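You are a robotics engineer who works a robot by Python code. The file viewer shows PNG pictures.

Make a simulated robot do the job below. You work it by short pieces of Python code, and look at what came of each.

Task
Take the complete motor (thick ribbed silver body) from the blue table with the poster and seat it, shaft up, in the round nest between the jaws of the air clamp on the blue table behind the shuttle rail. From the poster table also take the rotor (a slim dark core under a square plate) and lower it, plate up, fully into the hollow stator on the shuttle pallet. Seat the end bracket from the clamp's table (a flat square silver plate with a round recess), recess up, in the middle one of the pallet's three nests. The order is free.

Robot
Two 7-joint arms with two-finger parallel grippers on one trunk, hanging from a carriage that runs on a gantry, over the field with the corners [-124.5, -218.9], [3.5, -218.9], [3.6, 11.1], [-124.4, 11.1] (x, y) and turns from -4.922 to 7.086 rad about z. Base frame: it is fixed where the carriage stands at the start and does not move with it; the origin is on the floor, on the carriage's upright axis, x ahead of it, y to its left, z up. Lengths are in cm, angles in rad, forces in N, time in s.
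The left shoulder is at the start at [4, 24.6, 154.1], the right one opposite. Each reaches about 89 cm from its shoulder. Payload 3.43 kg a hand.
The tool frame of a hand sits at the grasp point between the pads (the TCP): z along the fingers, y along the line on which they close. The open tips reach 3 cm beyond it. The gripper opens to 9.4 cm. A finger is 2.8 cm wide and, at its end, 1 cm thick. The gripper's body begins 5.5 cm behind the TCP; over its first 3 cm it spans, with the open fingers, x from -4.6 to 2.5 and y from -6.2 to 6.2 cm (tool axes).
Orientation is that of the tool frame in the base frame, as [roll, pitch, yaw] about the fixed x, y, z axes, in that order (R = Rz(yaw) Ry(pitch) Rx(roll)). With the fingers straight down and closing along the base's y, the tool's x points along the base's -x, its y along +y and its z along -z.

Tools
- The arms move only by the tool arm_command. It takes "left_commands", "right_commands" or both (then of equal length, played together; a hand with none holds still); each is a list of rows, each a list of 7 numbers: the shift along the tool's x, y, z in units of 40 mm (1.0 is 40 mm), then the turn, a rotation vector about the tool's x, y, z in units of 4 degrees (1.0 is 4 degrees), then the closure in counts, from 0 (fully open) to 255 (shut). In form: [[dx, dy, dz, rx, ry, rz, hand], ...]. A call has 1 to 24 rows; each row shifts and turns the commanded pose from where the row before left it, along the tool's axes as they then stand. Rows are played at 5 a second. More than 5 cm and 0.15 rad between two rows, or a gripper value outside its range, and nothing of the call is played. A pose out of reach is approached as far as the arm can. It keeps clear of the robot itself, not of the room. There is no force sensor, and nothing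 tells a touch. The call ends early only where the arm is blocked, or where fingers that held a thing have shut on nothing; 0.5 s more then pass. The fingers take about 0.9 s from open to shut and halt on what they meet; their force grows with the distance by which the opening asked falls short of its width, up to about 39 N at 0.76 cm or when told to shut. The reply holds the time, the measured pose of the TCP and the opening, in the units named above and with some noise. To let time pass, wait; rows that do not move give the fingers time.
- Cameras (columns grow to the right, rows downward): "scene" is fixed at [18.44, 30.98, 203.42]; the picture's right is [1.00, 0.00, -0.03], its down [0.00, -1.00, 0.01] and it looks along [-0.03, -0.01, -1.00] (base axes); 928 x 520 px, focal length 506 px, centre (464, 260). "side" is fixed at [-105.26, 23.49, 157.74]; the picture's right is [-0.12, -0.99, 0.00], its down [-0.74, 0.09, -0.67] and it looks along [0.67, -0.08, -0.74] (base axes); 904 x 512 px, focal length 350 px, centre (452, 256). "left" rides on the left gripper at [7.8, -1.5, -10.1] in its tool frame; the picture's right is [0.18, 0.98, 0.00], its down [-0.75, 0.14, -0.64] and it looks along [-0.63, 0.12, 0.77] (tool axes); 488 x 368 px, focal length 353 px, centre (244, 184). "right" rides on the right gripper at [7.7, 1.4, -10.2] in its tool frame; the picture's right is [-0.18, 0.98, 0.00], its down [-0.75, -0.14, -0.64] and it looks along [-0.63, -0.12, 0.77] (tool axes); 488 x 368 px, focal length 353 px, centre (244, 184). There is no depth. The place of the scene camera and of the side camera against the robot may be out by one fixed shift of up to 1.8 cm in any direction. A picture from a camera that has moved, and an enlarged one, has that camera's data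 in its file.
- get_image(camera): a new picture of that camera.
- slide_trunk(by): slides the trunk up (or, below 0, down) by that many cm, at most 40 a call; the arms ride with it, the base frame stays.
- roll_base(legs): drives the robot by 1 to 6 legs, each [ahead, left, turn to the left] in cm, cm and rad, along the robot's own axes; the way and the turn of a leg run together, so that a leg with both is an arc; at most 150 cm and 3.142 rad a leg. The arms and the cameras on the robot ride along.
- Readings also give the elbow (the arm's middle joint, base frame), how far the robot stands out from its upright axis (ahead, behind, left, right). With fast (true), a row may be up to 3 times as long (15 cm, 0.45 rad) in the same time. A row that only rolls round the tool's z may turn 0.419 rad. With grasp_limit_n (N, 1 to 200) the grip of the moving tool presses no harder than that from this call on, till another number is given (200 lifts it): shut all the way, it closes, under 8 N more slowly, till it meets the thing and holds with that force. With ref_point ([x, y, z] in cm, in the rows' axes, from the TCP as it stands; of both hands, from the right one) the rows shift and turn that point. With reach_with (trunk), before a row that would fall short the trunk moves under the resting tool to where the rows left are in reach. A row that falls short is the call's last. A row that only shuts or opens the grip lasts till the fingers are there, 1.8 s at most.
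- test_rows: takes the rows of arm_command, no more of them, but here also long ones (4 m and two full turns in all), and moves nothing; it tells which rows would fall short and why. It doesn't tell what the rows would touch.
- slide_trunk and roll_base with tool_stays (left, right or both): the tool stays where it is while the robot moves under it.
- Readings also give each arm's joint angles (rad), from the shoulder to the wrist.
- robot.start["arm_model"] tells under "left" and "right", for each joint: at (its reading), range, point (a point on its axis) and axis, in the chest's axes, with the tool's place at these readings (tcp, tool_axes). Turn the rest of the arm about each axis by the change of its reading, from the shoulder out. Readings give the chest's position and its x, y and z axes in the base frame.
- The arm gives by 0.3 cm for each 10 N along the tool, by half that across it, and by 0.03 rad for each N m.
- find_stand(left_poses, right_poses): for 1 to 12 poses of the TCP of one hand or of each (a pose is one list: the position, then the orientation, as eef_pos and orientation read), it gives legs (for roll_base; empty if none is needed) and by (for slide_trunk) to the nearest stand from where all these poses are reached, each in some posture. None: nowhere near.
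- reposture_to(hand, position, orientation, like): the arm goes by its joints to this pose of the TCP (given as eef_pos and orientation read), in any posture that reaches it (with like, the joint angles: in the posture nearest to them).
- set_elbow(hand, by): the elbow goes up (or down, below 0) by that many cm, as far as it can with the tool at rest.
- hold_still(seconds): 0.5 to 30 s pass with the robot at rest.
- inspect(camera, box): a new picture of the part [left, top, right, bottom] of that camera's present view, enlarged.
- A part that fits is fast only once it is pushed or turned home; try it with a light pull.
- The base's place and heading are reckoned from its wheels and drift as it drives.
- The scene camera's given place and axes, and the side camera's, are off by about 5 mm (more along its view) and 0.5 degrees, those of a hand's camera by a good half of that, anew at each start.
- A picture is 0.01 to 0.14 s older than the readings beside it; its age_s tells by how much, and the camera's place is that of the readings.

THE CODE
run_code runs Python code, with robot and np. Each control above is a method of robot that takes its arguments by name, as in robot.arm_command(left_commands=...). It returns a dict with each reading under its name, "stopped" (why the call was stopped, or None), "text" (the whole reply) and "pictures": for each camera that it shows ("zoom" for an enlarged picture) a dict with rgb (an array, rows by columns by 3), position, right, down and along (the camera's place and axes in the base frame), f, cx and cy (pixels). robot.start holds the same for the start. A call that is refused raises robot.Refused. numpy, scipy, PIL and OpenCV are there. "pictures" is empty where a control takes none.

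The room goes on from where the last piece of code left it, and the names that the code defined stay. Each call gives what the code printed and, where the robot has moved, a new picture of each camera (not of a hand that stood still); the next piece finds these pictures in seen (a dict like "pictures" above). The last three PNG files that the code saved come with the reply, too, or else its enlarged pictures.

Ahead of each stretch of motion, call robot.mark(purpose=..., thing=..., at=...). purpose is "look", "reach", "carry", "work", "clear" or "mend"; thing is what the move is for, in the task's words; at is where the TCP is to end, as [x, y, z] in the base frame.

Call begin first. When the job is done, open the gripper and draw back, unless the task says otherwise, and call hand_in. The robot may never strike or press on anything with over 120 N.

Request:
begin()

```text
The code runs in /workdir/runs/start0.
time_s: 0.0
left_eef_pos: [33.62, 42.72, 105.2]
left_orientation: [3.141, 0.0, -3.139]
left_width: 9.39
left_joint angles: [-0.105, -0.075, 0.559, 1.901, -0.038, -1.772, -0.525]
left_elbow: [3.25, 23.84, 120.1]
right_eef_pos: [39.1, 2.97, 110.13]
right_orientation: [3.142, 0.0, 3.141]
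right_width: 9.39
right_joint angles: [0.157, -0.096, -0.691, 1.693, 0.091, -1.876, 0.611]
right_elbow: [11.3, -19.54, 121.19]
trunk travel left (down, up): [-69.4, 8.7]
robot x, y, heading: [0.32, 0.06, -0.0]
stands out: [44.5, 9.4, 48.9, 31.0]
chest position: [-0.05, -0.02, 154.07]
chest axes: [[1.0, 0.0, 0.0], [0.0, 1.0, 0.0], [0.0, 0.0, 1.0]]
at 0 s; pictures: scene, right, left, side
```

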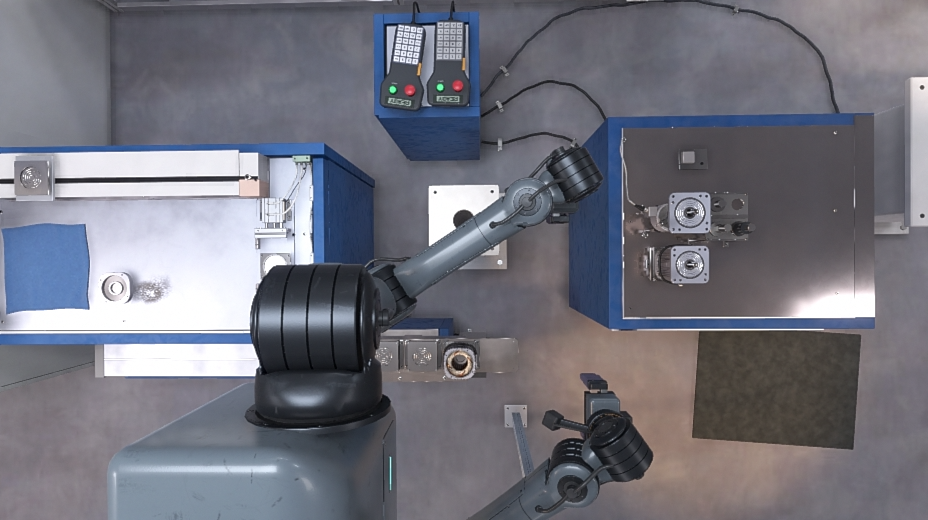

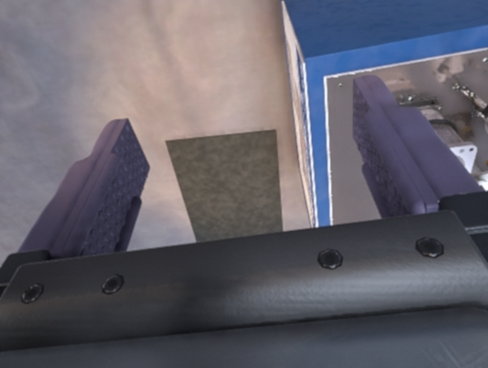

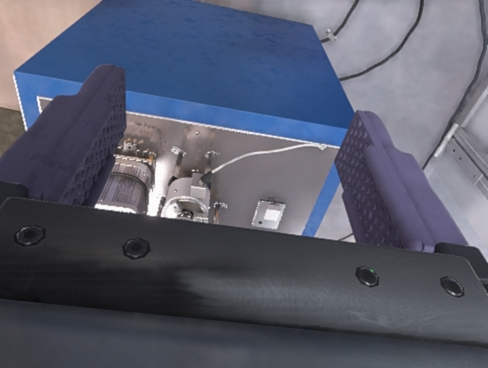

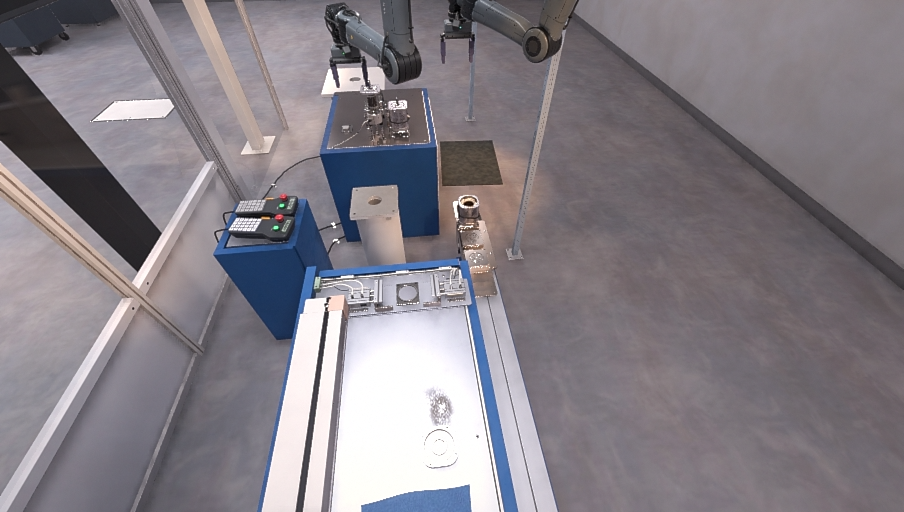

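```python
import json
from PIL import Image
print({k:(v if k not in('pictures',) else None) for k,v in robot.start.items()})
def save(p,name): Image.fromarray(p['rgb']).save(name)
for c,p in robot.start['pictures'].items():
    print(c,{k:v for k,v in p.items() if k!='rgb'})
z1=robot.inspect(camera='scene',box=[610,140,790,310])['pictures']['zoom']
z2=robot.inspect(camera='scene',box=[360,310,530,400])['pictures']['zoom']
z3=robot.inspect(camera='side',box=[320,70,450,170])['pictures']['zoom']
print(z1['rgb'].shape,{k:v for k,v in z1.items() if k!='rgb'})
```

```text
{'stopped': None, 'text': 'time_s: 0.0\nleft_eef_pos: [33.62, 42.72, 105.2]\nleft_orientation: [3.141, 0.0, -3.139]\nleft_width: 9.39\nleft_joint angles: [-0.105, -0.075, 0.559, 1.901, -0.038, -1.772, -0.525]\nleft_elbow: [3.25, 23.84, 120.1]\nright_eef_pos: [39.1, 2.97, 110.13]\nright_orientation: [3.142, 0.0, 3.141]\nright_width: 9.39\nright_joint angles: [0.157, -0.096, -0.691, 1.693, 0.091, -1.876, 0.611]\nright_elbow: [11.3, -19.54, 121.19]\ntrunk travel left (down, up): [-69.4, 8.7]\nrobot x, y, heading: [0.32, 0.06, -0.0]\nstands out: [44.5, 9.4, 48.9, 31.0]\nchest position: [-0.05, -0.02, 154.07]\nchest axes: [[1.0, 0.0, 0.0], [0.0, 1.0, 0.0], [0.0, 0.0, 1.0]]', 'time_s': 0.0, 'left_eef_pos': [33.62, 42.72, 105.2], 'left_orientation': [3.141, 0.0, -3.139], 'left_width': 9.39, 'left_joint angles': [-0.105, -0.075, 0.559, 1.901, -0.038, -1.772, -0.525], 'left_elbow': [3.25, 23.84, 120.1], 'right_eef_pos': [39.1, 2.97, 110.13], 'right_orientation': [3.142, 0.0, 3.141], 'right_width': 9.39, 'right_joint angles': [0.157, -0.096, -0.691, 1.693, 0.091, -1.876, 0.611], 'right_elbow': [11.3, -19.54, 121.19], 'trunk travel left (down, up)': [-69.4, 8.7], 'robot x, y, heading': [0.32, 0.06, -0.0], 'stands out':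 [44.5, 9.4, 48.9, 31.0], 'chest position': [-0.05, -0.02, 154.07], 'chest axes': [[1.0, 0.0, 0.0], [0.0, 1.0, 0.0], [0.0, 0.0, 1.0]], 'pictures': None, 'arm_model': {'left': {'at': [-0.10472, -0.07487, 0.55885, 1.89997, -0.03892, -1.77168, -0.525], 'range': [[-1.15192, 2.96706], [-0.40143, 2.56563], [-2.56563, 2.56563], [0.03491, 2.51327], [-1.46608, 1.46608], [-2.00713, 2.00713], [-3.00197, 3.00197]], 'point': [[4.0, 17.32, 0.0], [4.0, 24.62, 0.0], [2.94, 23.86, -10.08], [3.09, 23.73, -34.0], [27.06, 38.89, -31.42], [33.69, 42.73, -29.86], [33.69, 42.73, -35.36]], 'axis': [[0.0, -1.0, 0.0], [0.9945, 0.0, -0.1045], [0.1042, 0.0749, 0.9917], [0.534, -0.8455, 0.0078], [-0.1727, -0.1001, 0.9799], [0.5013, -0.8653, 0.0], [0.0, 0.0, 1.0]], 'slides': [False, False, False, False, False, False, False], 'tcp': [33.69, 42.73, -48.86], 'tool_axes': [[-1.0, -0.0001, 0.0], [-0.0001, 1.0, 0.0], [0.0, 0.0, -1.0]]}, 'right': {'at': [0.15778, -0.09634, -0.6915, 1.69262, 0.09023, -1.87623, 0.61069], 'range': [[-1.15192, 2.96706], [-0.40143, 2.56563], [-2.56563, 2.56563], [0.03491, 2.51327], [-1.46608, 1.46608], [-2.00713, 2.00713], [-3.00197, 3.00197]], 'point': [[4.0, -17.32, 0.0], [4.0, -24.62, 0.0], [5.59, -23.64, -9.99], [11.65, -19.38, -32.73], [32.98, -1.33, -27.23], [39.09, 2.94, -24.88], [39.09, 2.94, -30.38]], 'axis': [[0.0, -1.0, 0.0], [-0.9876, 0.0, -0.1572], [0.1565, 0.0962, -0.983], [0.6414, -0.7667, 0.0271], [0.2465, 0.1725, -0.9537], [0.5734, -0.8193, 0.0], [0.0001, 0.0001, -1.0]], 'slides': [False, False, False, False, False, False, False], 'tcp': [39.09, 2.94, -43.88], 'tool_axes': [[-1.0, 0.0, -0.0001], [0.0, 1.0, 0.0001], [0.0001, 0.0001, -1.0]]}}}
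scene {'position': array([ 18.44,  30.98, 203.42]), 'right': array([ 0.9995,  0.    , -0.0324]), 'down': array([ 4.000e-04, -9.999e-01,  1.440e-02]), 'along': array([-0.0324, -0.0144, -0.9994]), 'f': 506.0, 'cx': 464.0, 'cy': 260.0, 'age_s': 0.03}
right {'position': array([ 31.37,   4.23, 120.35]), 'right': array([0.1848, 0.9828, 0.0011]), 'down': array([ 0.753 , -0.1423,  0.6424]), 'along': array([ 0.6315, -0.1179, -0.7663]), 'f': 353.1, 'cx': 244.0, 'cy': 184.0, 'age_s': 0.032}
left {'position': array([ 25.89,  41.2 , 115.32]), 'right': array([-1.843e-01,  9.829e-01, -7.000e-04]), 'down': array([0.7538, 0.1417, 0.6416]), 'along': array([ 0.6307,  0.1178, -0.767 ]), 'f': 353.1, 'cx': 244.0, 'cy': 184.0, 'age_s': 0.049}
side {'position': array([-105.26,   23.49,  157.74]), 'right': array([-0.1192, -0.9929,  0.    ]), 'down': array([-0.7354,  0.0883, -0.6719]), 'along': array([ 0.6671, -0.0801, -0.7407]), 'f': 350.0, 'cx': 452.0, 'cy': 256.0, 'age_s': 0.03}
(520, 928, 3) {'position': array([ 18.44,  30.98, 203.42]), 'right': array([ 0.9995,  0.    , -0.0324]), 'down': array([ 4.000e-04, -9.999e-01,  1.440e-02]), 'along': array([-0.0324, -0.0144, -0.9994]), 'f': 1547.7, 'cx': -257.9, 'cy': 367.1, 'age_s': 0.03}
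at 0 s; pictures: 002_zoom.png, 003_zoom.png, 004_zoom.png
```

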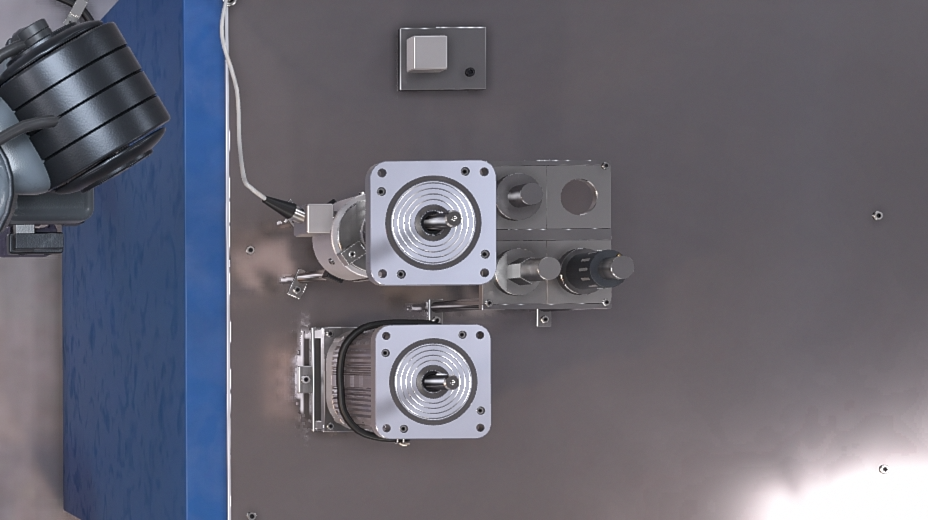

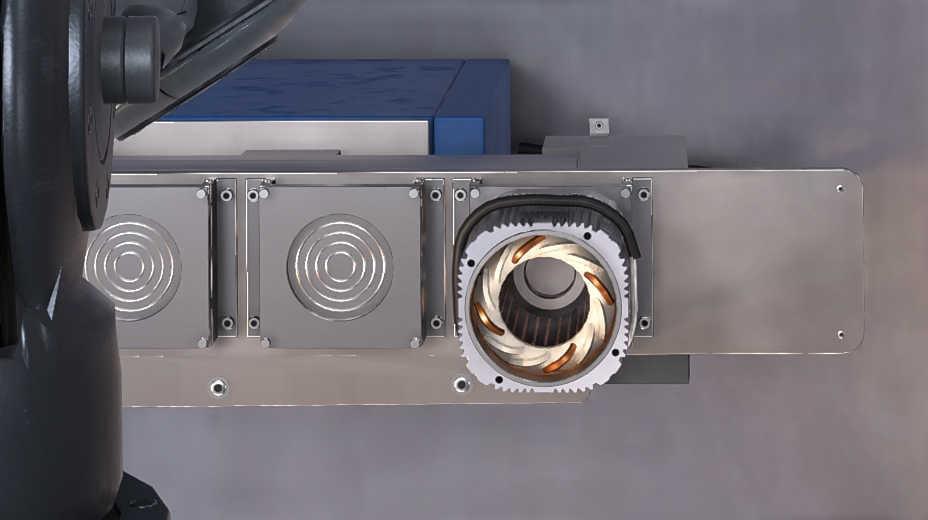

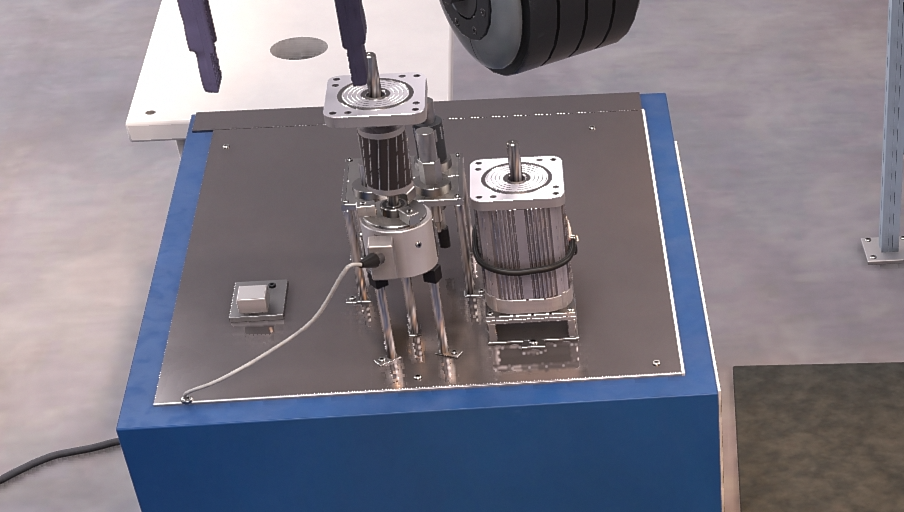

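```python
z4=robot.inspect(camera='side',box=[330,255,490,330])['pictures']['zoom']
z5=robot.inspect(camera='side',box=[420,185,540,305])['pictures']['zoom']
z6=robot.inspect(camera='scene',box=[0,140,340,350])['pictures']['zoom']
```

```text
at 0 s; pictures: 005_zoom.png, 006_zoom.png, 007_zoom.png
```

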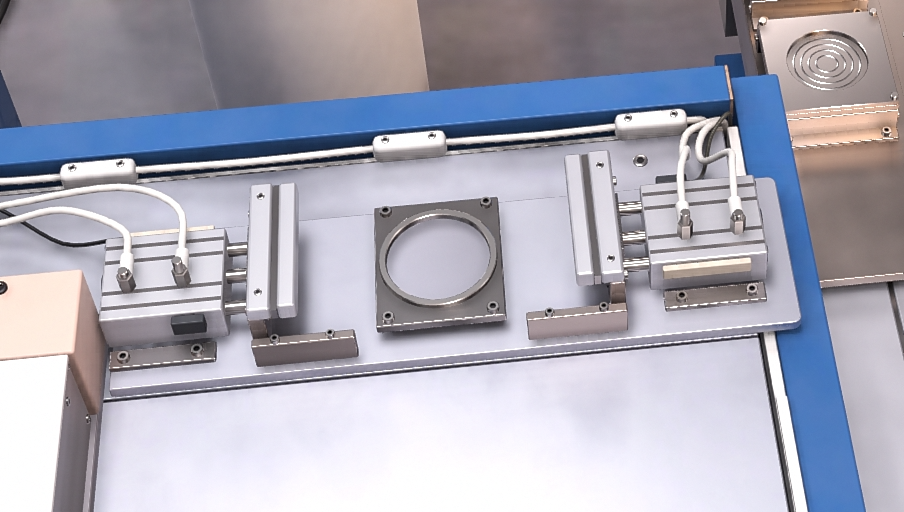

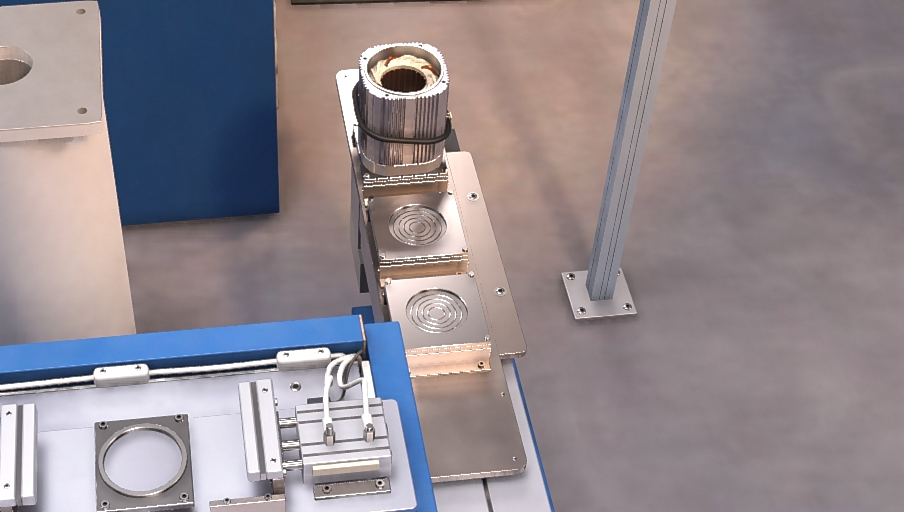

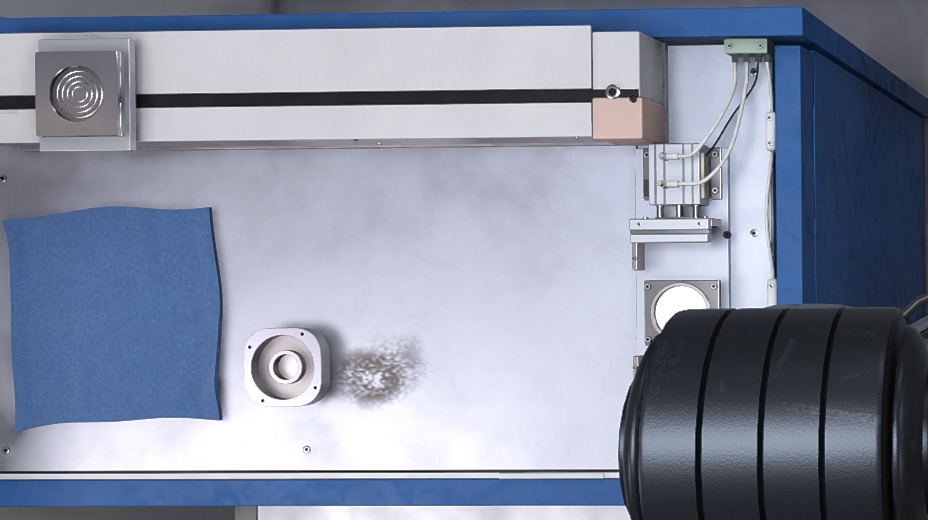

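```python
z7=robot.inspect(camera='side',box=[400,415,480,480])['pictures']['zoom']
z8=robot.inspect(camera='scene',box=[70,255,170,320])['pictures']['zoom']
z9=robot.inspect(camera='scene',box=[220,190,330,300])['pictures']['zoom']
```

```text
at 0 s; pictures: 008_zoom.png, 009_zoom.png, 010_zoom.png
```

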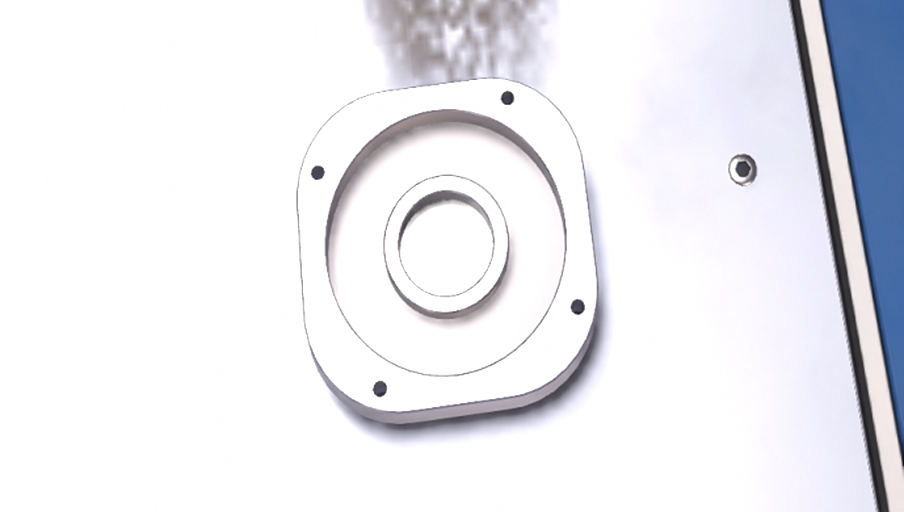

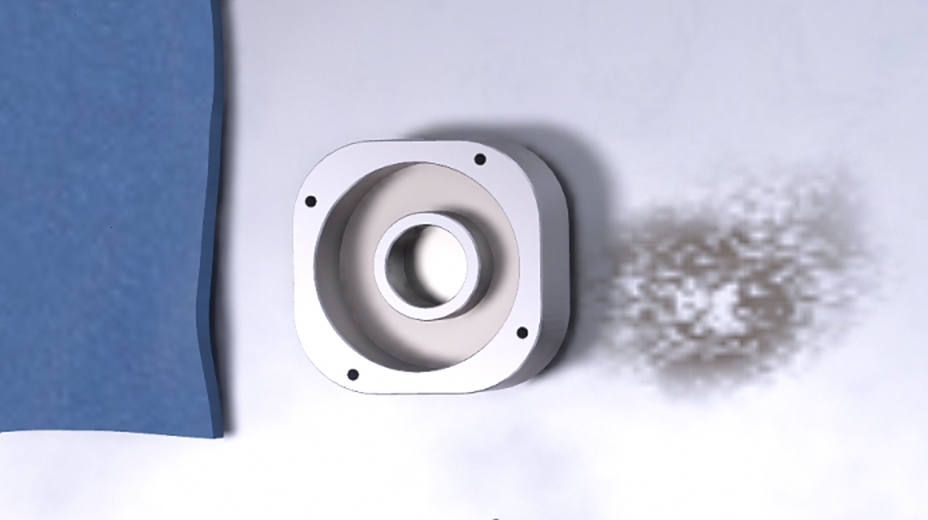

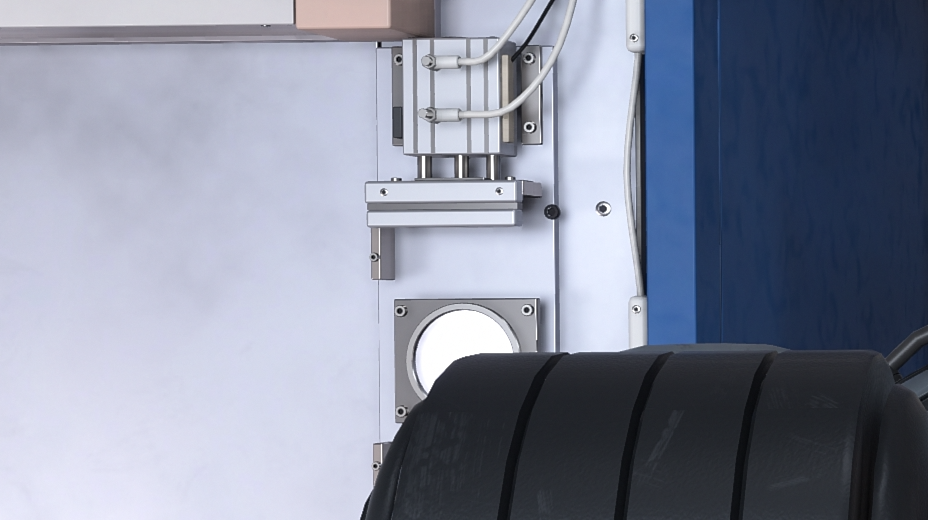

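```python
np.set_printoptions(precision=2,suppress=True,linewidth=160)
def ray(p,uv):
    d=np.array(p['along'])+np.array(p['right'])*(uv[0]-p['cx'])/p['f']+np.array(p['down'])*(uv[1]-p['cy'])/p['f']
    return np.array(p['position'],float),d/np.linalg.norm(d)
def tri(*obs):
    A=np.zeros((3,3));b=np.zeros(3);rs=[ray(p,uv) for p,uv in obs]
    for o,d in rs:
        M=np.eye(3)-np.outer(d,d);A+=M;b+=M@o
    x=np.linalg.solve(A,b)
    return x,[round(float(np.linalg.norm(np.cross(x-o,d))),2) for o,d in rs]
def onz(p,uv,z):
    o,d=ray(p,uv);return o+d*(z-o[2])/d[2]
def proj(p,X):
    v=np.array(X,float)-p['position'];w=v@p['along']
    return np.stack([p['cx']+p['f']*(v@p['right'])/w,p['cy']+p['f']*(v@p['down'])/w],-1)
print('rotor shaft top',tri((z1,(454,218)),(z3,(371,55))))
print('motor shaft top',tri((z1,(453,382)),(z3,(513,143))))
print('rotor plate holes')
for a,b in [((382,172),(333,109)),((382,273),(416,106)),((485,172),(338,79)),((485,273),(417,76))]:
    print(tri((z1,a),(z3,b)))
print('motor plate holes')
for a,b in [((386,335),(479,197)),((386,428),(556,193)),((481,335),(479,163)),((481,428),(553,159))]:
    print(tri((z1,a),(z3,b)))
print('bracket')
for a,b in [((480,159),(317,172)),((522,332),(507,97)),((353,374),(577,306)),((310,201),(379,388))]:
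    print(tri((z8,a),(z7,b)))
print('table screw',tri((z6,(306,450)),(z7,(742,169))))
print('nest screws')
for a,b in [((401,310),(388,317)),((527,310),(385,211)),((401,411),(493,306))]:
    print(tri((z9,a),(z4,b)))
print('mid nest',tri((z2,(340,267)),(z5,(417,226))))
print('3rd nest',tri((z2,(129,267)),(z5,(437,312))))
print('stator top',tri((z2,(543,307)),(z5,(403,69))))
z10=robot.inspect(camera='side',box=[350,78,420,145])['pictures']['zoom']
z11=robot.inspect(camera='side',box=[445,190,500,255])['pictures']['zoom']
z12=robot.inspect(camera='scene',box=[395,330,495,388])['pictures']['zoom']
```

```text
rotor shaft top (array([64.81, 40.53, 93.1 ]), [0.65, 0.65])
motor shaft top (array([69.08, 28.91, 82.92]), [0.79, 0.79])
rotor plate holes
(array([60.9 , 44.16, 90.16]), [0.71, 0.71])
(array([60.98, 36.88, 90.06]), [0.71, 0.71])
(array([68.39, 44.17, 89.76]), [0.71, 0.71])
(array([68.47, 36.95, 89.69]), [0.77, 0.77])
motor plate holes
(array([65.22, 32.56, 79.64]), [0.8, 0.8])
(array([65.26, 25.23, 79.64]), [0.82, 0.82])
(array([72.62, 32.55, 79.62]), [0.8, 0.8])
(array([72.65, 25.27, 79.65]), [0.85, 0.85])
bracket
(array([-80.42,  26.19,  67.17]), [1.32, 1.32])
(array([-78.98,  20.24,  67.08]), [1.34, 1.34])
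(array([-84.93,  18.8 ,  67.09]), [1.36, 1.36])
(array([-86.37,  24.75,  67.25]), [1.34, 1.34])
table screw (array([-81.36,  13.11,  65.18]), [1.44, 1.44])
nest screws
(array([-41.36,  31.37,  67.17]), [1.18, 1.18])
(array([-33.98,  31.39,  67.19]), [1.2, 1.2])
(array([-41.33,  25.56,  67.21]), [1.2, 1.2])
mid nest (array([ 0.84,  0.84, 50.71]), [1.28, 1.28])
3rd nest (array([-10.96,   0.75,  50.66]), [1.28, 1.28])
stator top (array([12.58,  0.98, 61.58]), [1.17, 1.17])
at 0 s; pictures: 011_zoom.png, 012_zoom.png, 013_zoom.png
```

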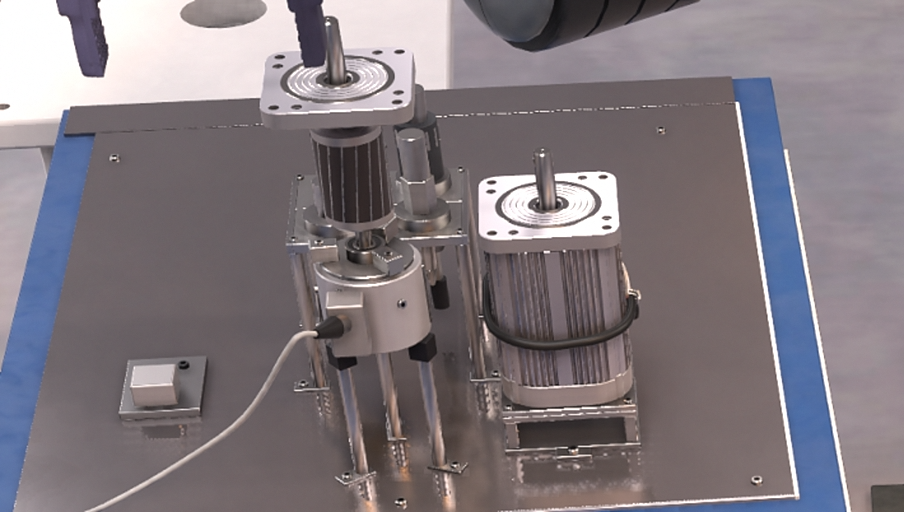

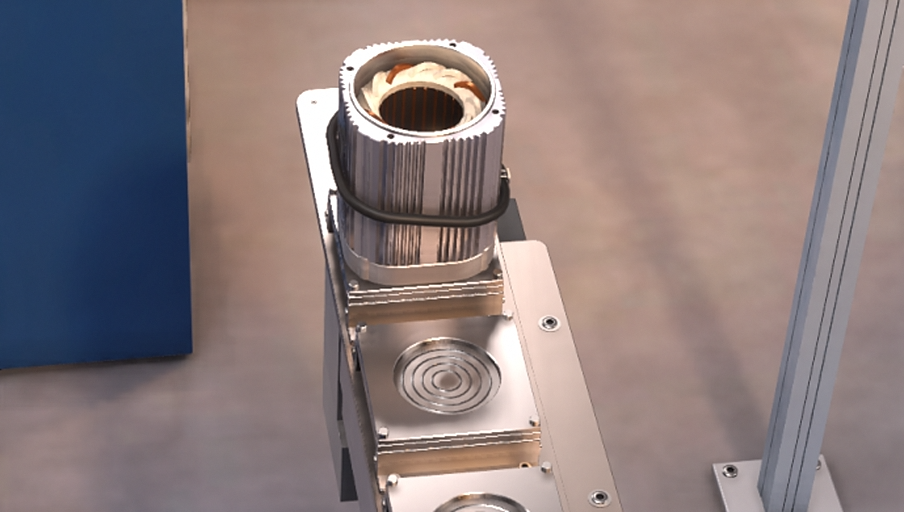

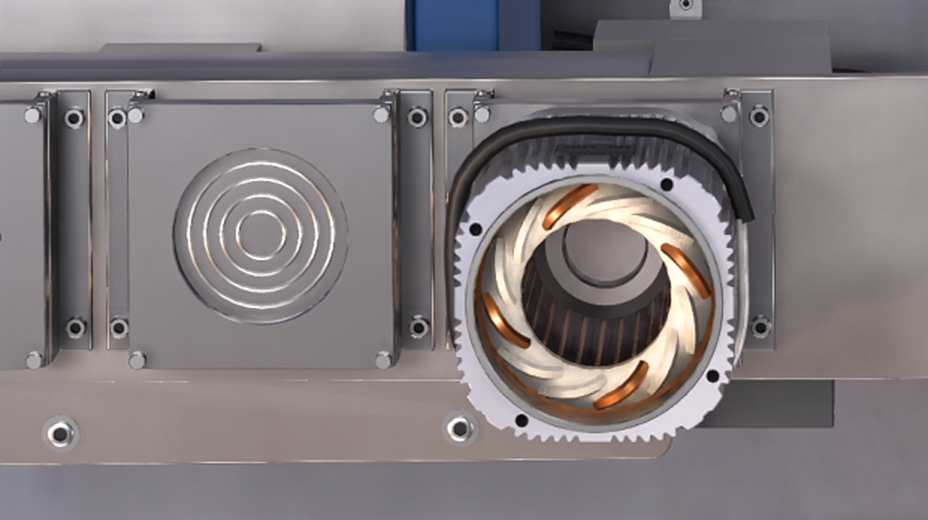

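```python
S0=robot.start['pictures']
print('pole base',tri((S0['scene'],(515,415)),(S0['side'],(515,254))))
print('pedestal hole',tri((S0['scene'],(464,220)),(S0['side'],(375,201))))
print('pedestal corners',tri((S0['scene'],(429,185)),(S0['side'],(350,220))),tri((S0['scene'],(499,185)),(S0['side'],(353,188))))
print('poster table corner',tri((S0['scene'],(607,117)),(S0['side'],(320,153))),tri((S0['scene'],(609,328)),(S0['side'],(438,146))))
print('pendant',tri((S0['scene'],(458,86)),(S0['side'],(284,197))))
za=robot.inspect(camera='side',box=[480,0,640,130])['pictures']['zoom']
zb=robot.inspect(camera='left',box=[80,110,260,240])['pictures']['zoom']
zc=robot.inspect(camera='side',box=[310,0,490,100])['pictures']['zoom']
```

```text
pole base (array([ 32.26, -32.49,   2.1 ]), [1.14, 1.14])
pedestal hole (array([13.83, 40.89, 64.24]), [0.92, 0.92])
pedestal corners (array([ 4.06, 50.68, 63.28]), [0.94, 0.94]) (array([23.39, 50.48, 64.66]), [1.0, 1.0])
poster table corner (array([52.43, 68.3 , 65.43]), [0.76, 0.76]) (array([53.4 , 11.01, 64.78]), [0.51, 0.51])
pendant (array([12.39, 75.5 , 70.57]), [0.9, 0.9])
at 0 s; pictures: 014_zoom.png, 015_zoom.png, 016_zoom.png
```

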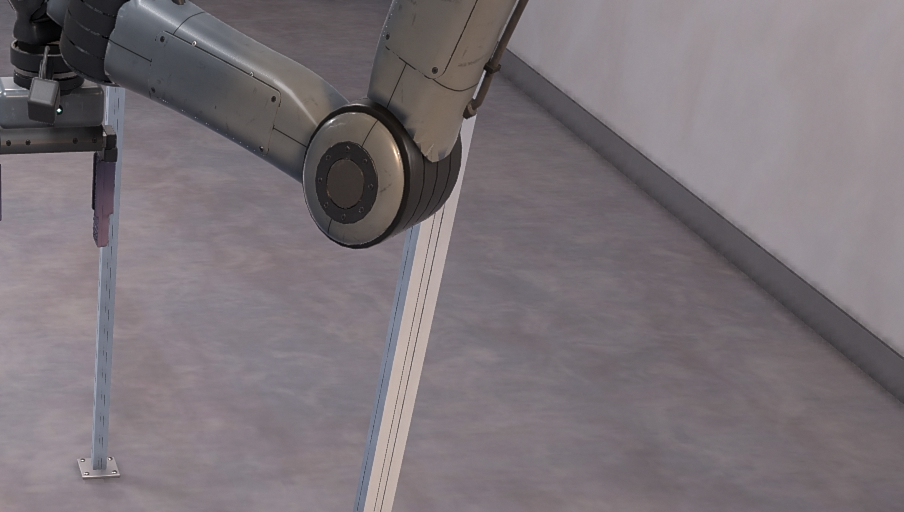

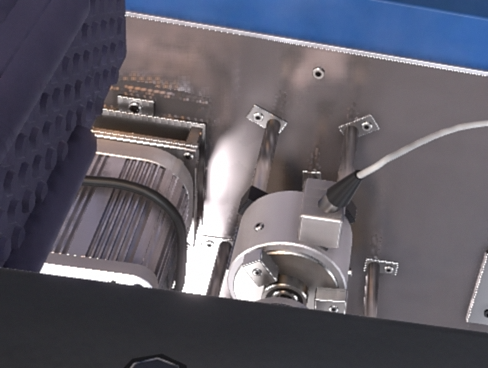

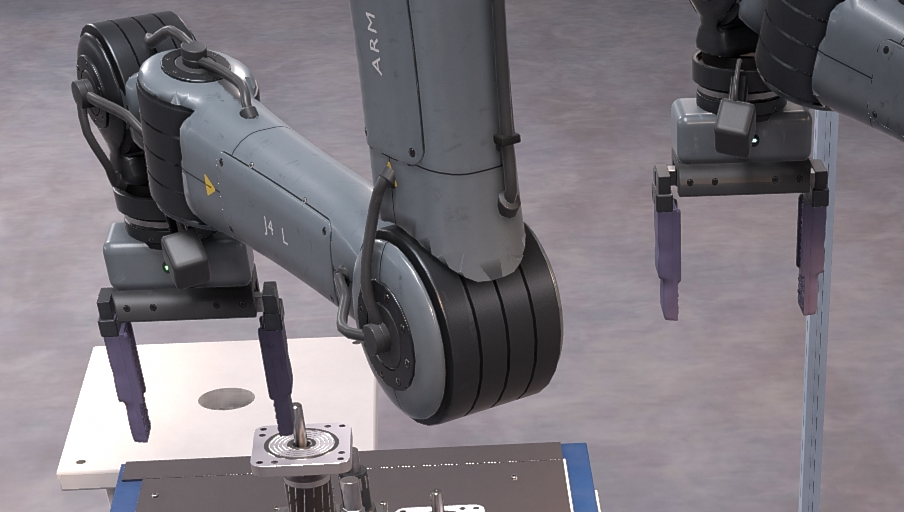

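```python
zd=robot.inspect(camera='right',box=[290,30,488,180])['pictures']['zoom']
ze=robot.inspect(camera='scene',box=[590,105,890,340])['pictures']['zoom']
zf=robot.inspect(camera='scene',box=[530,360,660,440])['pictures']['zoom']
```

```text
at 0 s; pictures: 017_zoom.png, 018_zoom.png, 019_zoom.png
```

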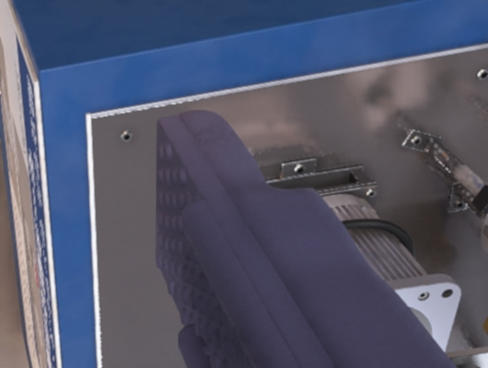

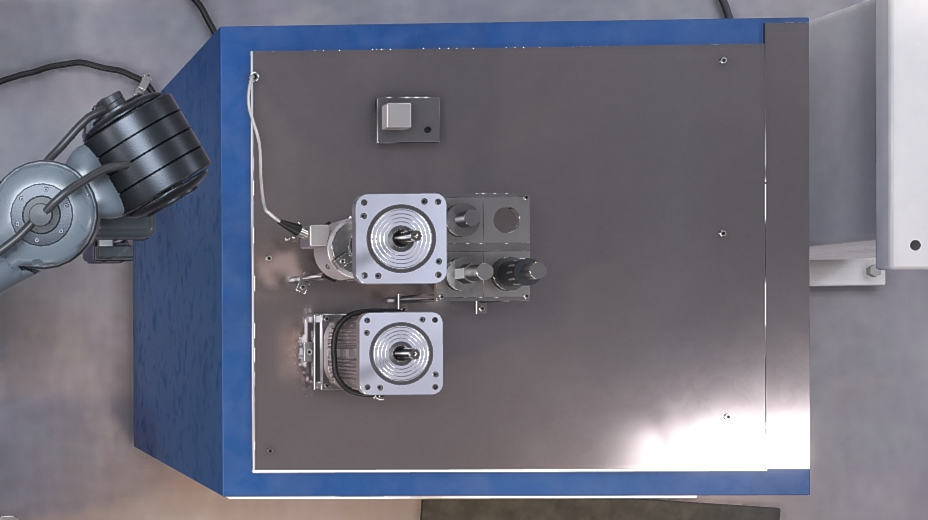

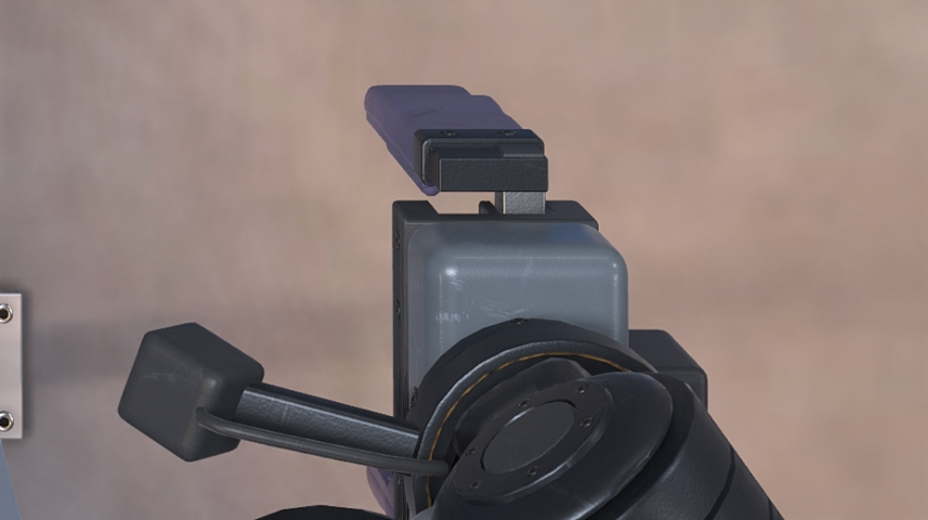

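```python
zg=robot.inspect(camera='scene',box=[640,185,740,241])['pictures']['zoom']
zh=robot.inspect(camera='scene',box=[635,237,735,293])['pictures']['zoom']
zi=robot.inspect(camera='side',box=[352,78,396,128])['pictures']['zoom']
```

```text
at 0 s; pictures: 020_zoom.png, 021_zoom.png, 022_zoom.png
```

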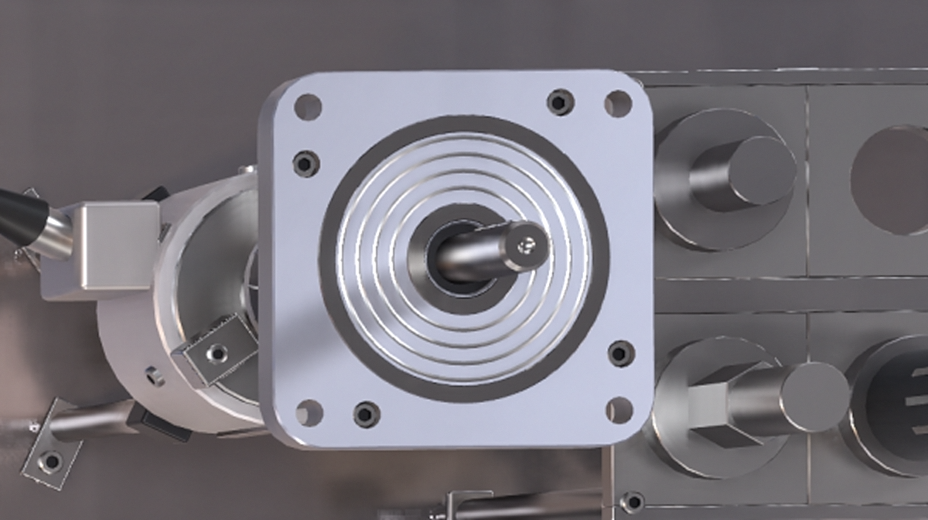

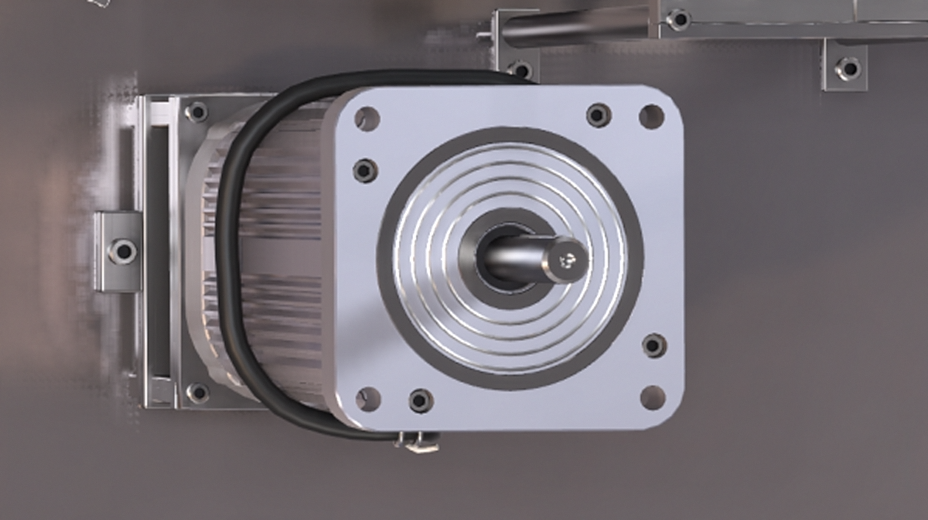

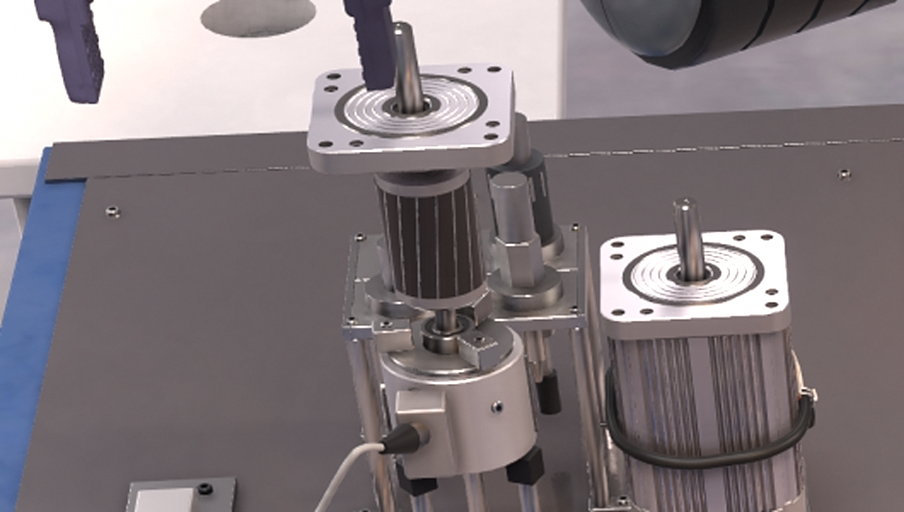

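```python
from scipy.optimize import least_squares
from scipy.spatial.transform import Rotation as Rot
OBS=[]  # (point name, cam name, pic, uv, sigma px, stand)
def ob(n,c,p,uv,s=1.5,st=0): OBS.append((n,c,p,np.array(uv,float),s,st))
# plate holes: mm = -x -y etc
for n,a,b in [('r_mp',(307,107),(325,144)),('r_mm',(309,413),(491,137)),('r_pp',(618,104),(334,76)),('r_pm',(619,410),(494,69)),('r_top',(526,246),(401,26))]:
    ob(n,'scene',zg,a);ob(n,'side',zi,b)
for n,a,b in [('m_mp',(367,119),(618,312)),('m_mm',(368,399),(772,305)),('m_pp',(651,116),(618,244)),('m_pm',(652,398),(767,237)),('m_top',(567,260),(685,203))]:
    ob(n,'scene',zh,a);ob(n,'side',zi,b)
ob('m_mp','right',zd,(446,293))
ob('m_s1','scene',zh,(365,171));ob('m_s1','right',zd,(423,296));ob('m_s1','side',zi,(646,311))
for n,a,b in [('b1',(480,159),(317,172)),('b2',(522,332),(507,97)),('b3',(353,374),(577,306)),('b4',(310,201),(379,388))]:
    ob(n,'scene',z8,a);ob(n,'side',z7,b)
ob('ts','scene',z6,(306,450),1);ob('ts','side',z7,(742,169))
for n,a,b in [('n_mp',(401,310),(388,317)),('n_pp',(527,310),(385,211)),('n_mm',(401,411),(493,306))]:
    ob(n,'scene',z9,a);ob(n,'side',z4,b)
for n,a,b in [('s1',(475,229),(390,135)),('s2',(666,185),(349,68)),('s3',(712,376),(452,45)),('s4',(521,420),(496,111)),
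              ('p_mp',(136,115),(383,432)),('p_mm',(137,360),(531,421)),('p_pp',(381,115),(363,327)),('p_pm',(384,360),(508,314))]:
    ob(n,'scene',z12,a);ob(n,'side',z11,b)
ob('t1','scene',z1,(249,250),1);ob('t1','side',z10,(401,503));ob('t1','left',zb,(319,73));ob('t1','right',zd,(482,74))
ob('t2','scene',z1,(251,516),1);ob('t2','side',z10,(756,480));ob('t2','right',zd,(126,136))
ob('t3','scene',z1,(883,468),1);ob('t3','side',zi,(844,174))
ob('t4','scene',ze,(723,60),1);ob('t4','side',zi,(113,211))
ob('f1','scene',zh,(123,251));ob('f1','left',zb,(135,108));ob('f1','right',zd,(298,169));ob('f1','side',z10,(574,450),2)
ob('f2','scene',zg,(50,461));ob('f2','left',zb,(258,117));ob('f2','right',zd,(416,141));ob('f2','side',z10,(455,466),2)
ob('f3','scene',zg,(217,353));ob('f3','left',zb,(258,272));ob('f3','side',zi,(479,340),2)
KNOWN={}
def known(n,X,s): KNOWN[n]=(np.array(X,float),np.array(s,float))
for n,X,uv in [('fl1',(32.7,47.92,102.2),(140.5,442)),('fl2',(32.7,37.52,102.2),(285,435)),('fr1',(38.2,8.17,107.13),(671,320)),('fr2',(38.2,-2.23,107.13),(808,314))]:
    known(n,X,(0.3,0.1,0.1));ob(n,'side',zc,uv)
SAMEZ=[['r_mp','r_mm','r_pp','r_pm'],['m_mp','m_mm','m_pp','m_pm'],['b1','b2','b3','b4'],['s1','s2','s3','s4'],['p_mp','p_mm','p_pp','p_pm'],['t1','t2','t3','t4'],['n_mp','n_pp','n_mm']]
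CAMS=['scene','side','left','right']
STANDS={0:(0,0)}
def corr(p,c,cp,sp=None,st=0):
    R=np.stack([p['right'],p['down'],p['along']],1)
    u,_,vt=np.linalg.svd(R);R=u@vt
    d=cp[c];pos=np.array(p['position'],float)+R@d[3:6];R2=R@Rot.from_rotvec(d[:3]).as_matrix()
    if c in('left','right') and st!=0 and sp is not None:
        s=sp[st];Rz=Rot.from_rotvec([0,0,s[2]]).as_matrix();c0=np.array([*STANDS[st],0.])
        pos=Rz@(pos-c0)+c0+np.array([s[0],s[1],0]);R2=Rz@R2
    return dict(position=pos,right=R2[:,0],down=R2[:,1],along=R2[:,2],f=p['f']*(1+d[6]),cx=p['cx'],cy=p['cy'],rgb=p.get('rgb'))
EXTRA=[]
def solve(verbose=True):
    global CP,SP,PT
    names=sorted({o[0] for o in OBS});sts=[s for s in STANDS if s!=0]
    x0=[np.zeros(28),np.zeros(3*len(sts))]
    for n in names:
        oo=[(o[2],o[3]) for o in OBS if o[0]==n]
        x0.append(KNOWN[n][0] if n in KNOWN else (PT[n] if 'PT' in globals() and n in PT else tri(*oo)[0]))
    x0=np.concatenate(x0)
    def unpack(x):
        cp={c:x[7*i:7*i+7] for i,c in enumerate(CAMS)};k=28
        sp={s:x[k+3*i:k+3*i+3] for i,s in enumerate(sts)};k+=3*len(sts)
        return cp,sp,{n:x[k+3*i:k+3*i+3] for i,n in enumerate(names)}
    def res(x):
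        cp,sp,pt=unpack(x);r=[];cache={}
        for n,c,p,uv,s,st in OBS:
            if id(p) not in cache: cache[id(p)]=corr(p,c,cp,sp,st)
            r+=list((proj(cache[id(p)],pt[n])-uv)/s)
        w={}
        for c in CAMS:
            d=cp[c]
            if c in('scene','side'):
                p=S0[c];w[c]=np.stack([p['right'],p['down'],p['along']],1)@d[3:6]
                r+=list(d[:3]/0.007)+[d[6]/0.003]
            else: r+=list(d[:3]/0.004)+list(d[3:6]/0.2)+[d[6]/0.003]
        r+=list((w['scene']+w['side'])/2/1.0)+list((w['scene']-w['side'])/0.8)
        for s in sp: r+=list(sp[s]/np.array([1,1,0.02]))
        for n,(X,s) in KNOWN.items():
            if n in pt: r+=list((pt[n]-X)/s)
        for g in SAMEZ:
            z=np.array([pt[n][2] for n in g]);r+=list((z-z.mean())/0.02)
        for fn in EXTRA: r+=list(fn(cp,sp,pt))
        return np.array(r)
    sol=least_squares(res,x0,loss='soft_l1',f_scale=2,x_scale='jac')
    CP,SP,PT=unpack(sol.x)
    cov=np.linalg.pinv(sol.jac.T@sol.jac);_,ssd,sd=unpack(np.sqrt(np.diag(cov)))
    r=res(sol.x)
    if verbose:
        print('cost',sol.cost)
        for c in CAMS: print(c,np.degrees(CP[c][:3]),CP[c][3:6],round(CP[c][6],4))
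        for s in SP: print('stand',s,SP[s][:2],round(SP[s][2],4),ssd[s][:2])
        for i,o in enumerate(OBS):
            if np.abs(r[2*i:2*i+2]).max()>1.5: print('big',o[0],o[1],r[2*i:2*i+2]*o[4])
    return sd
sd=solve()
for n in PT: print(n,PT[n],sd[n])
```

```text
cost 13.659779857826848
scene [0.41 0.03 0.49] [0.92 0.45 1.67] 0.0019
side [-0.2   0.37 -0.09] [ 0.6  -0.38  1.42] 0.001
left [-0.29  0.09 -0.09] [ 0.08  0.27 -0.02] -0.0002
right [ 0.    0.13 -0.01] [ 0.06  0.05 -0.15] -0.0015
b1 [-79.39  26.22  65.12] [0.38 0.4  0.44]
b2 [-77.98  20.23  65.12] [0.37 0.39 0.44]
b3 [-83.97  18.82  65.12] [0.39 0.41 0.44]
b4 [-85.4   24.81  65.12] [0.39 0.41 0.44]
f1 [64.58 28.02 63.54] [0.38 0.15 0.31]
f2 [63.93 35.96 63.33] [0.38 0.16 0.31]
f3 [63.44 38.12 78.19] [0.37 0.14 0.25]
fl1 [ 32.58  47.94 102.18] [0.26 0.09 0.09]
fl2 [ 32.64  37.51 102.18] [0.25 0.08 0.09]
fr1 [ 38.12   8.16 107.11] [0.26 0.09 0.09]
fr2 [ 38.13  -2.27 107.13] [0.26 0.09 0.09]
m_mm [66.14 24.38 77.94] [0.37 0.13 0.23]
m_mp [66.15 31.66 77.94] [0.37 0.14 0.23]
m_pm [73.42 24.36 77.94] [0.4  0.15 0.23]
m_pp [73.43 31.66 77.94] [0.39 0.16 0.23]
m_s1 [66.09 30.32 77.96] [0.37 0.14 0.24]
m_top [69.82 28.03 81.36] [0.39 0.14 0.24]
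n_mm [-40.2   25.35  65.49] [0.31 0.28 0.31]
n_mp [-40.18  31.17  65.49] [0.31 0.28 0.31]
n_pp [-32.81  31.15  65.49] [0.31 0.26 0.31]
p_mm [-2.58 -3.63 49.64] [0.3  0.21 0.33]
p_mp [-2.53  4.58 49.64] [0.29 0.19 0.33]
p_pm [ 5.76 -3.7  49.64] [0.3  0.2  0.33]
p_pp [ 5.72  4.54 49.64] [0.29 0.18 0.33]
r_mm [62.07 36.07 88.07] [0.36 0.13 0.21]
r_mp [62.06 43.36 88.07] [0.36 0.14 0.21]
r_pm [69.36 36.06 88.07] [0.38 0.14 0.21]
r_pp [69.37 43.33 88.07] [0.38 0.16 0.21]
r_top [65.74 39.68 91.53] [0.37 0.14 0.21]
s1 [ 9.58  2.75 60.06] [0.29 0.16 0.28]
s2 [15.56  4.13 60.06] [0.29 0.15 0.28]
s3 [16.94 -1.85 60.06] [0.3  0.16 0.28]
s4 [10.96 -3.25 60.06] [0.3  0.18 0.28]
t1 [59.84 39.51 63.18] [0.37 0.16 0.31]
t2 [59.88 15.99 63.18] [0.37 0.15 0.31]
t3 [114.55  19.85  63.18] [0.59 0.29 0.31]
t4 [114.26  62.78  63.18] [0.6  0.35 0.31]
ts [-80.42  13.12  63.31] [0.38 0.4  0.46]
at 0 s; pictures: none, as the robot has not moved
```

```python
import cv2
def C(p,c,st=0): return corr(p,c,CP,SP,st)
def circ(c,r,z,n=90):
    t=np.linspace(0,2*np.pi,n);return np.stack([c[0]+r*np.cos(t),c[1]+r*np.sin(t),z+0*t],1)
def rsq(c,h,r,z,yaw=0):
    P=[]
    for k,(sx,sy) in enumerate([(1,1),(-1,1),(-1,-1),(1,-1)]):
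        for t in np.linspace(k*np.pi/2,(k+1)*np.pi/2,12): P.append([sx*(h-r)+r*np.cos(t),sy*(h-r)+r*np.sin(t)])
    P=np.array(P+[P[0]])@np.array([[np.cos(yaw),np.sin(yaw)],[-np.sin(yaw),np.cos(yaw)]])
    return np.c_[P+np.array(c[:2]),np.full(len(P),z)]
def overlay(pc,curves,name,crop=None,k=2):
    im=pc['rgb'];x0=y0=0
    if crop: x0,y0,x1,y1=crop;im=im[y0:y1,x0:x1]
    im=cv2.resize(np.ascontiguousarray(im),None,fx=k,fy=k,interpolation=cv2.INTER_CUBIC)
    cols=[(255,0,0),(0,255,0),(0,200,255),(255,255,0),(255,0,255),(0,0,255)]
    for i,cv in enumerate(curves):
        uv=(proj(pc,cv)-[x0,y0]+.5)*k-.5
        cv2.polylines(im,[np.round(uv*16).astype(np.int32)],False,cols[i%6],1,cv2.LINE_AA,4)
    Image.fromarray(im).save(name)
def onx(p,uv,x):
    o,d=ray(p,uv);return o+d*(x-o[0])/d[0]
def ony(p,uv,y):
    o,d=ray(p,uv);return o+d*(y-o[1])/d[1]
pi_=C(zi,'side')
print('core L/R',onx(pi_,(386,240),65.72),onx(pi_,(479,240),65.72))
print('core bottom front',onx(pi_,(443,310),63.45),'bearing L/R',onx(pi_,(423,335),65.72),onx(pi_,(472,326),65.72),'bearing bottom front',onx(pi_,(450,355),64.45),'bearing top front',onx(pi_,(449,339),64.45))
print('plate bottom front',onx(pi_,(415,169),61.25),onx(pi_,(415,150),61.25))
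pm=C(z10,'side')
print('motor bottom front',onx(pm,(570,405),65.55),'bracket top',onx(pm,(570,386),65.55))
ps=C(z11,'side')
print('stator bottom front',onx(ps,(425,284),9.0),onx(ps,(425,265),9.0))
overlay(pi_,[circ((65.72,39.7),2.3,80.2),circ((65.72,39.7),1.27,77.8),rsq((65.72,39.7),4.47,1.0,88.07)],'o1.png',(280,0,600,400),2)
overlay(C(z12,'scene'),[circ((13.26,.445),2.4,59.2),circ((13.26,.445),3.7,60.06),circ((1.59,.45),2.9,49.1),rsq((1.59,.45),4.3,2.6,49.1)],'o2.png',(100,50,800,470),2)
overlay(C(z4,'side'),[circ((-36.5,28.25),3.2,65.2),circ((-36.5,28.25),2.85,64.9)],'o3.png',(340,170,540,350),4)
```

```text
core L/R [65.72 41.87 82.09] [65.72 37.62 81.88]
core bottom front [63.45 39.57 79.72] bearing L/R [65.72 40.92 77.52] [65.72 38.57 77.84] bearing bottom front [64.45 39.69 77.09] bearing top front [64.45 39.61 77.86]
plate bottom front [61.25 39.56 87.15] [61.25 39.42 87.98]
motor bottom front [65.55 27.93 66.29] bracket top [65.55 27.79 67.63]
stator bottom front [ 9.    0.47 49.4 ] [ 9.    0.53 50.87]
at 0 s; pictures: o1.png, o2.png, o3.png
```

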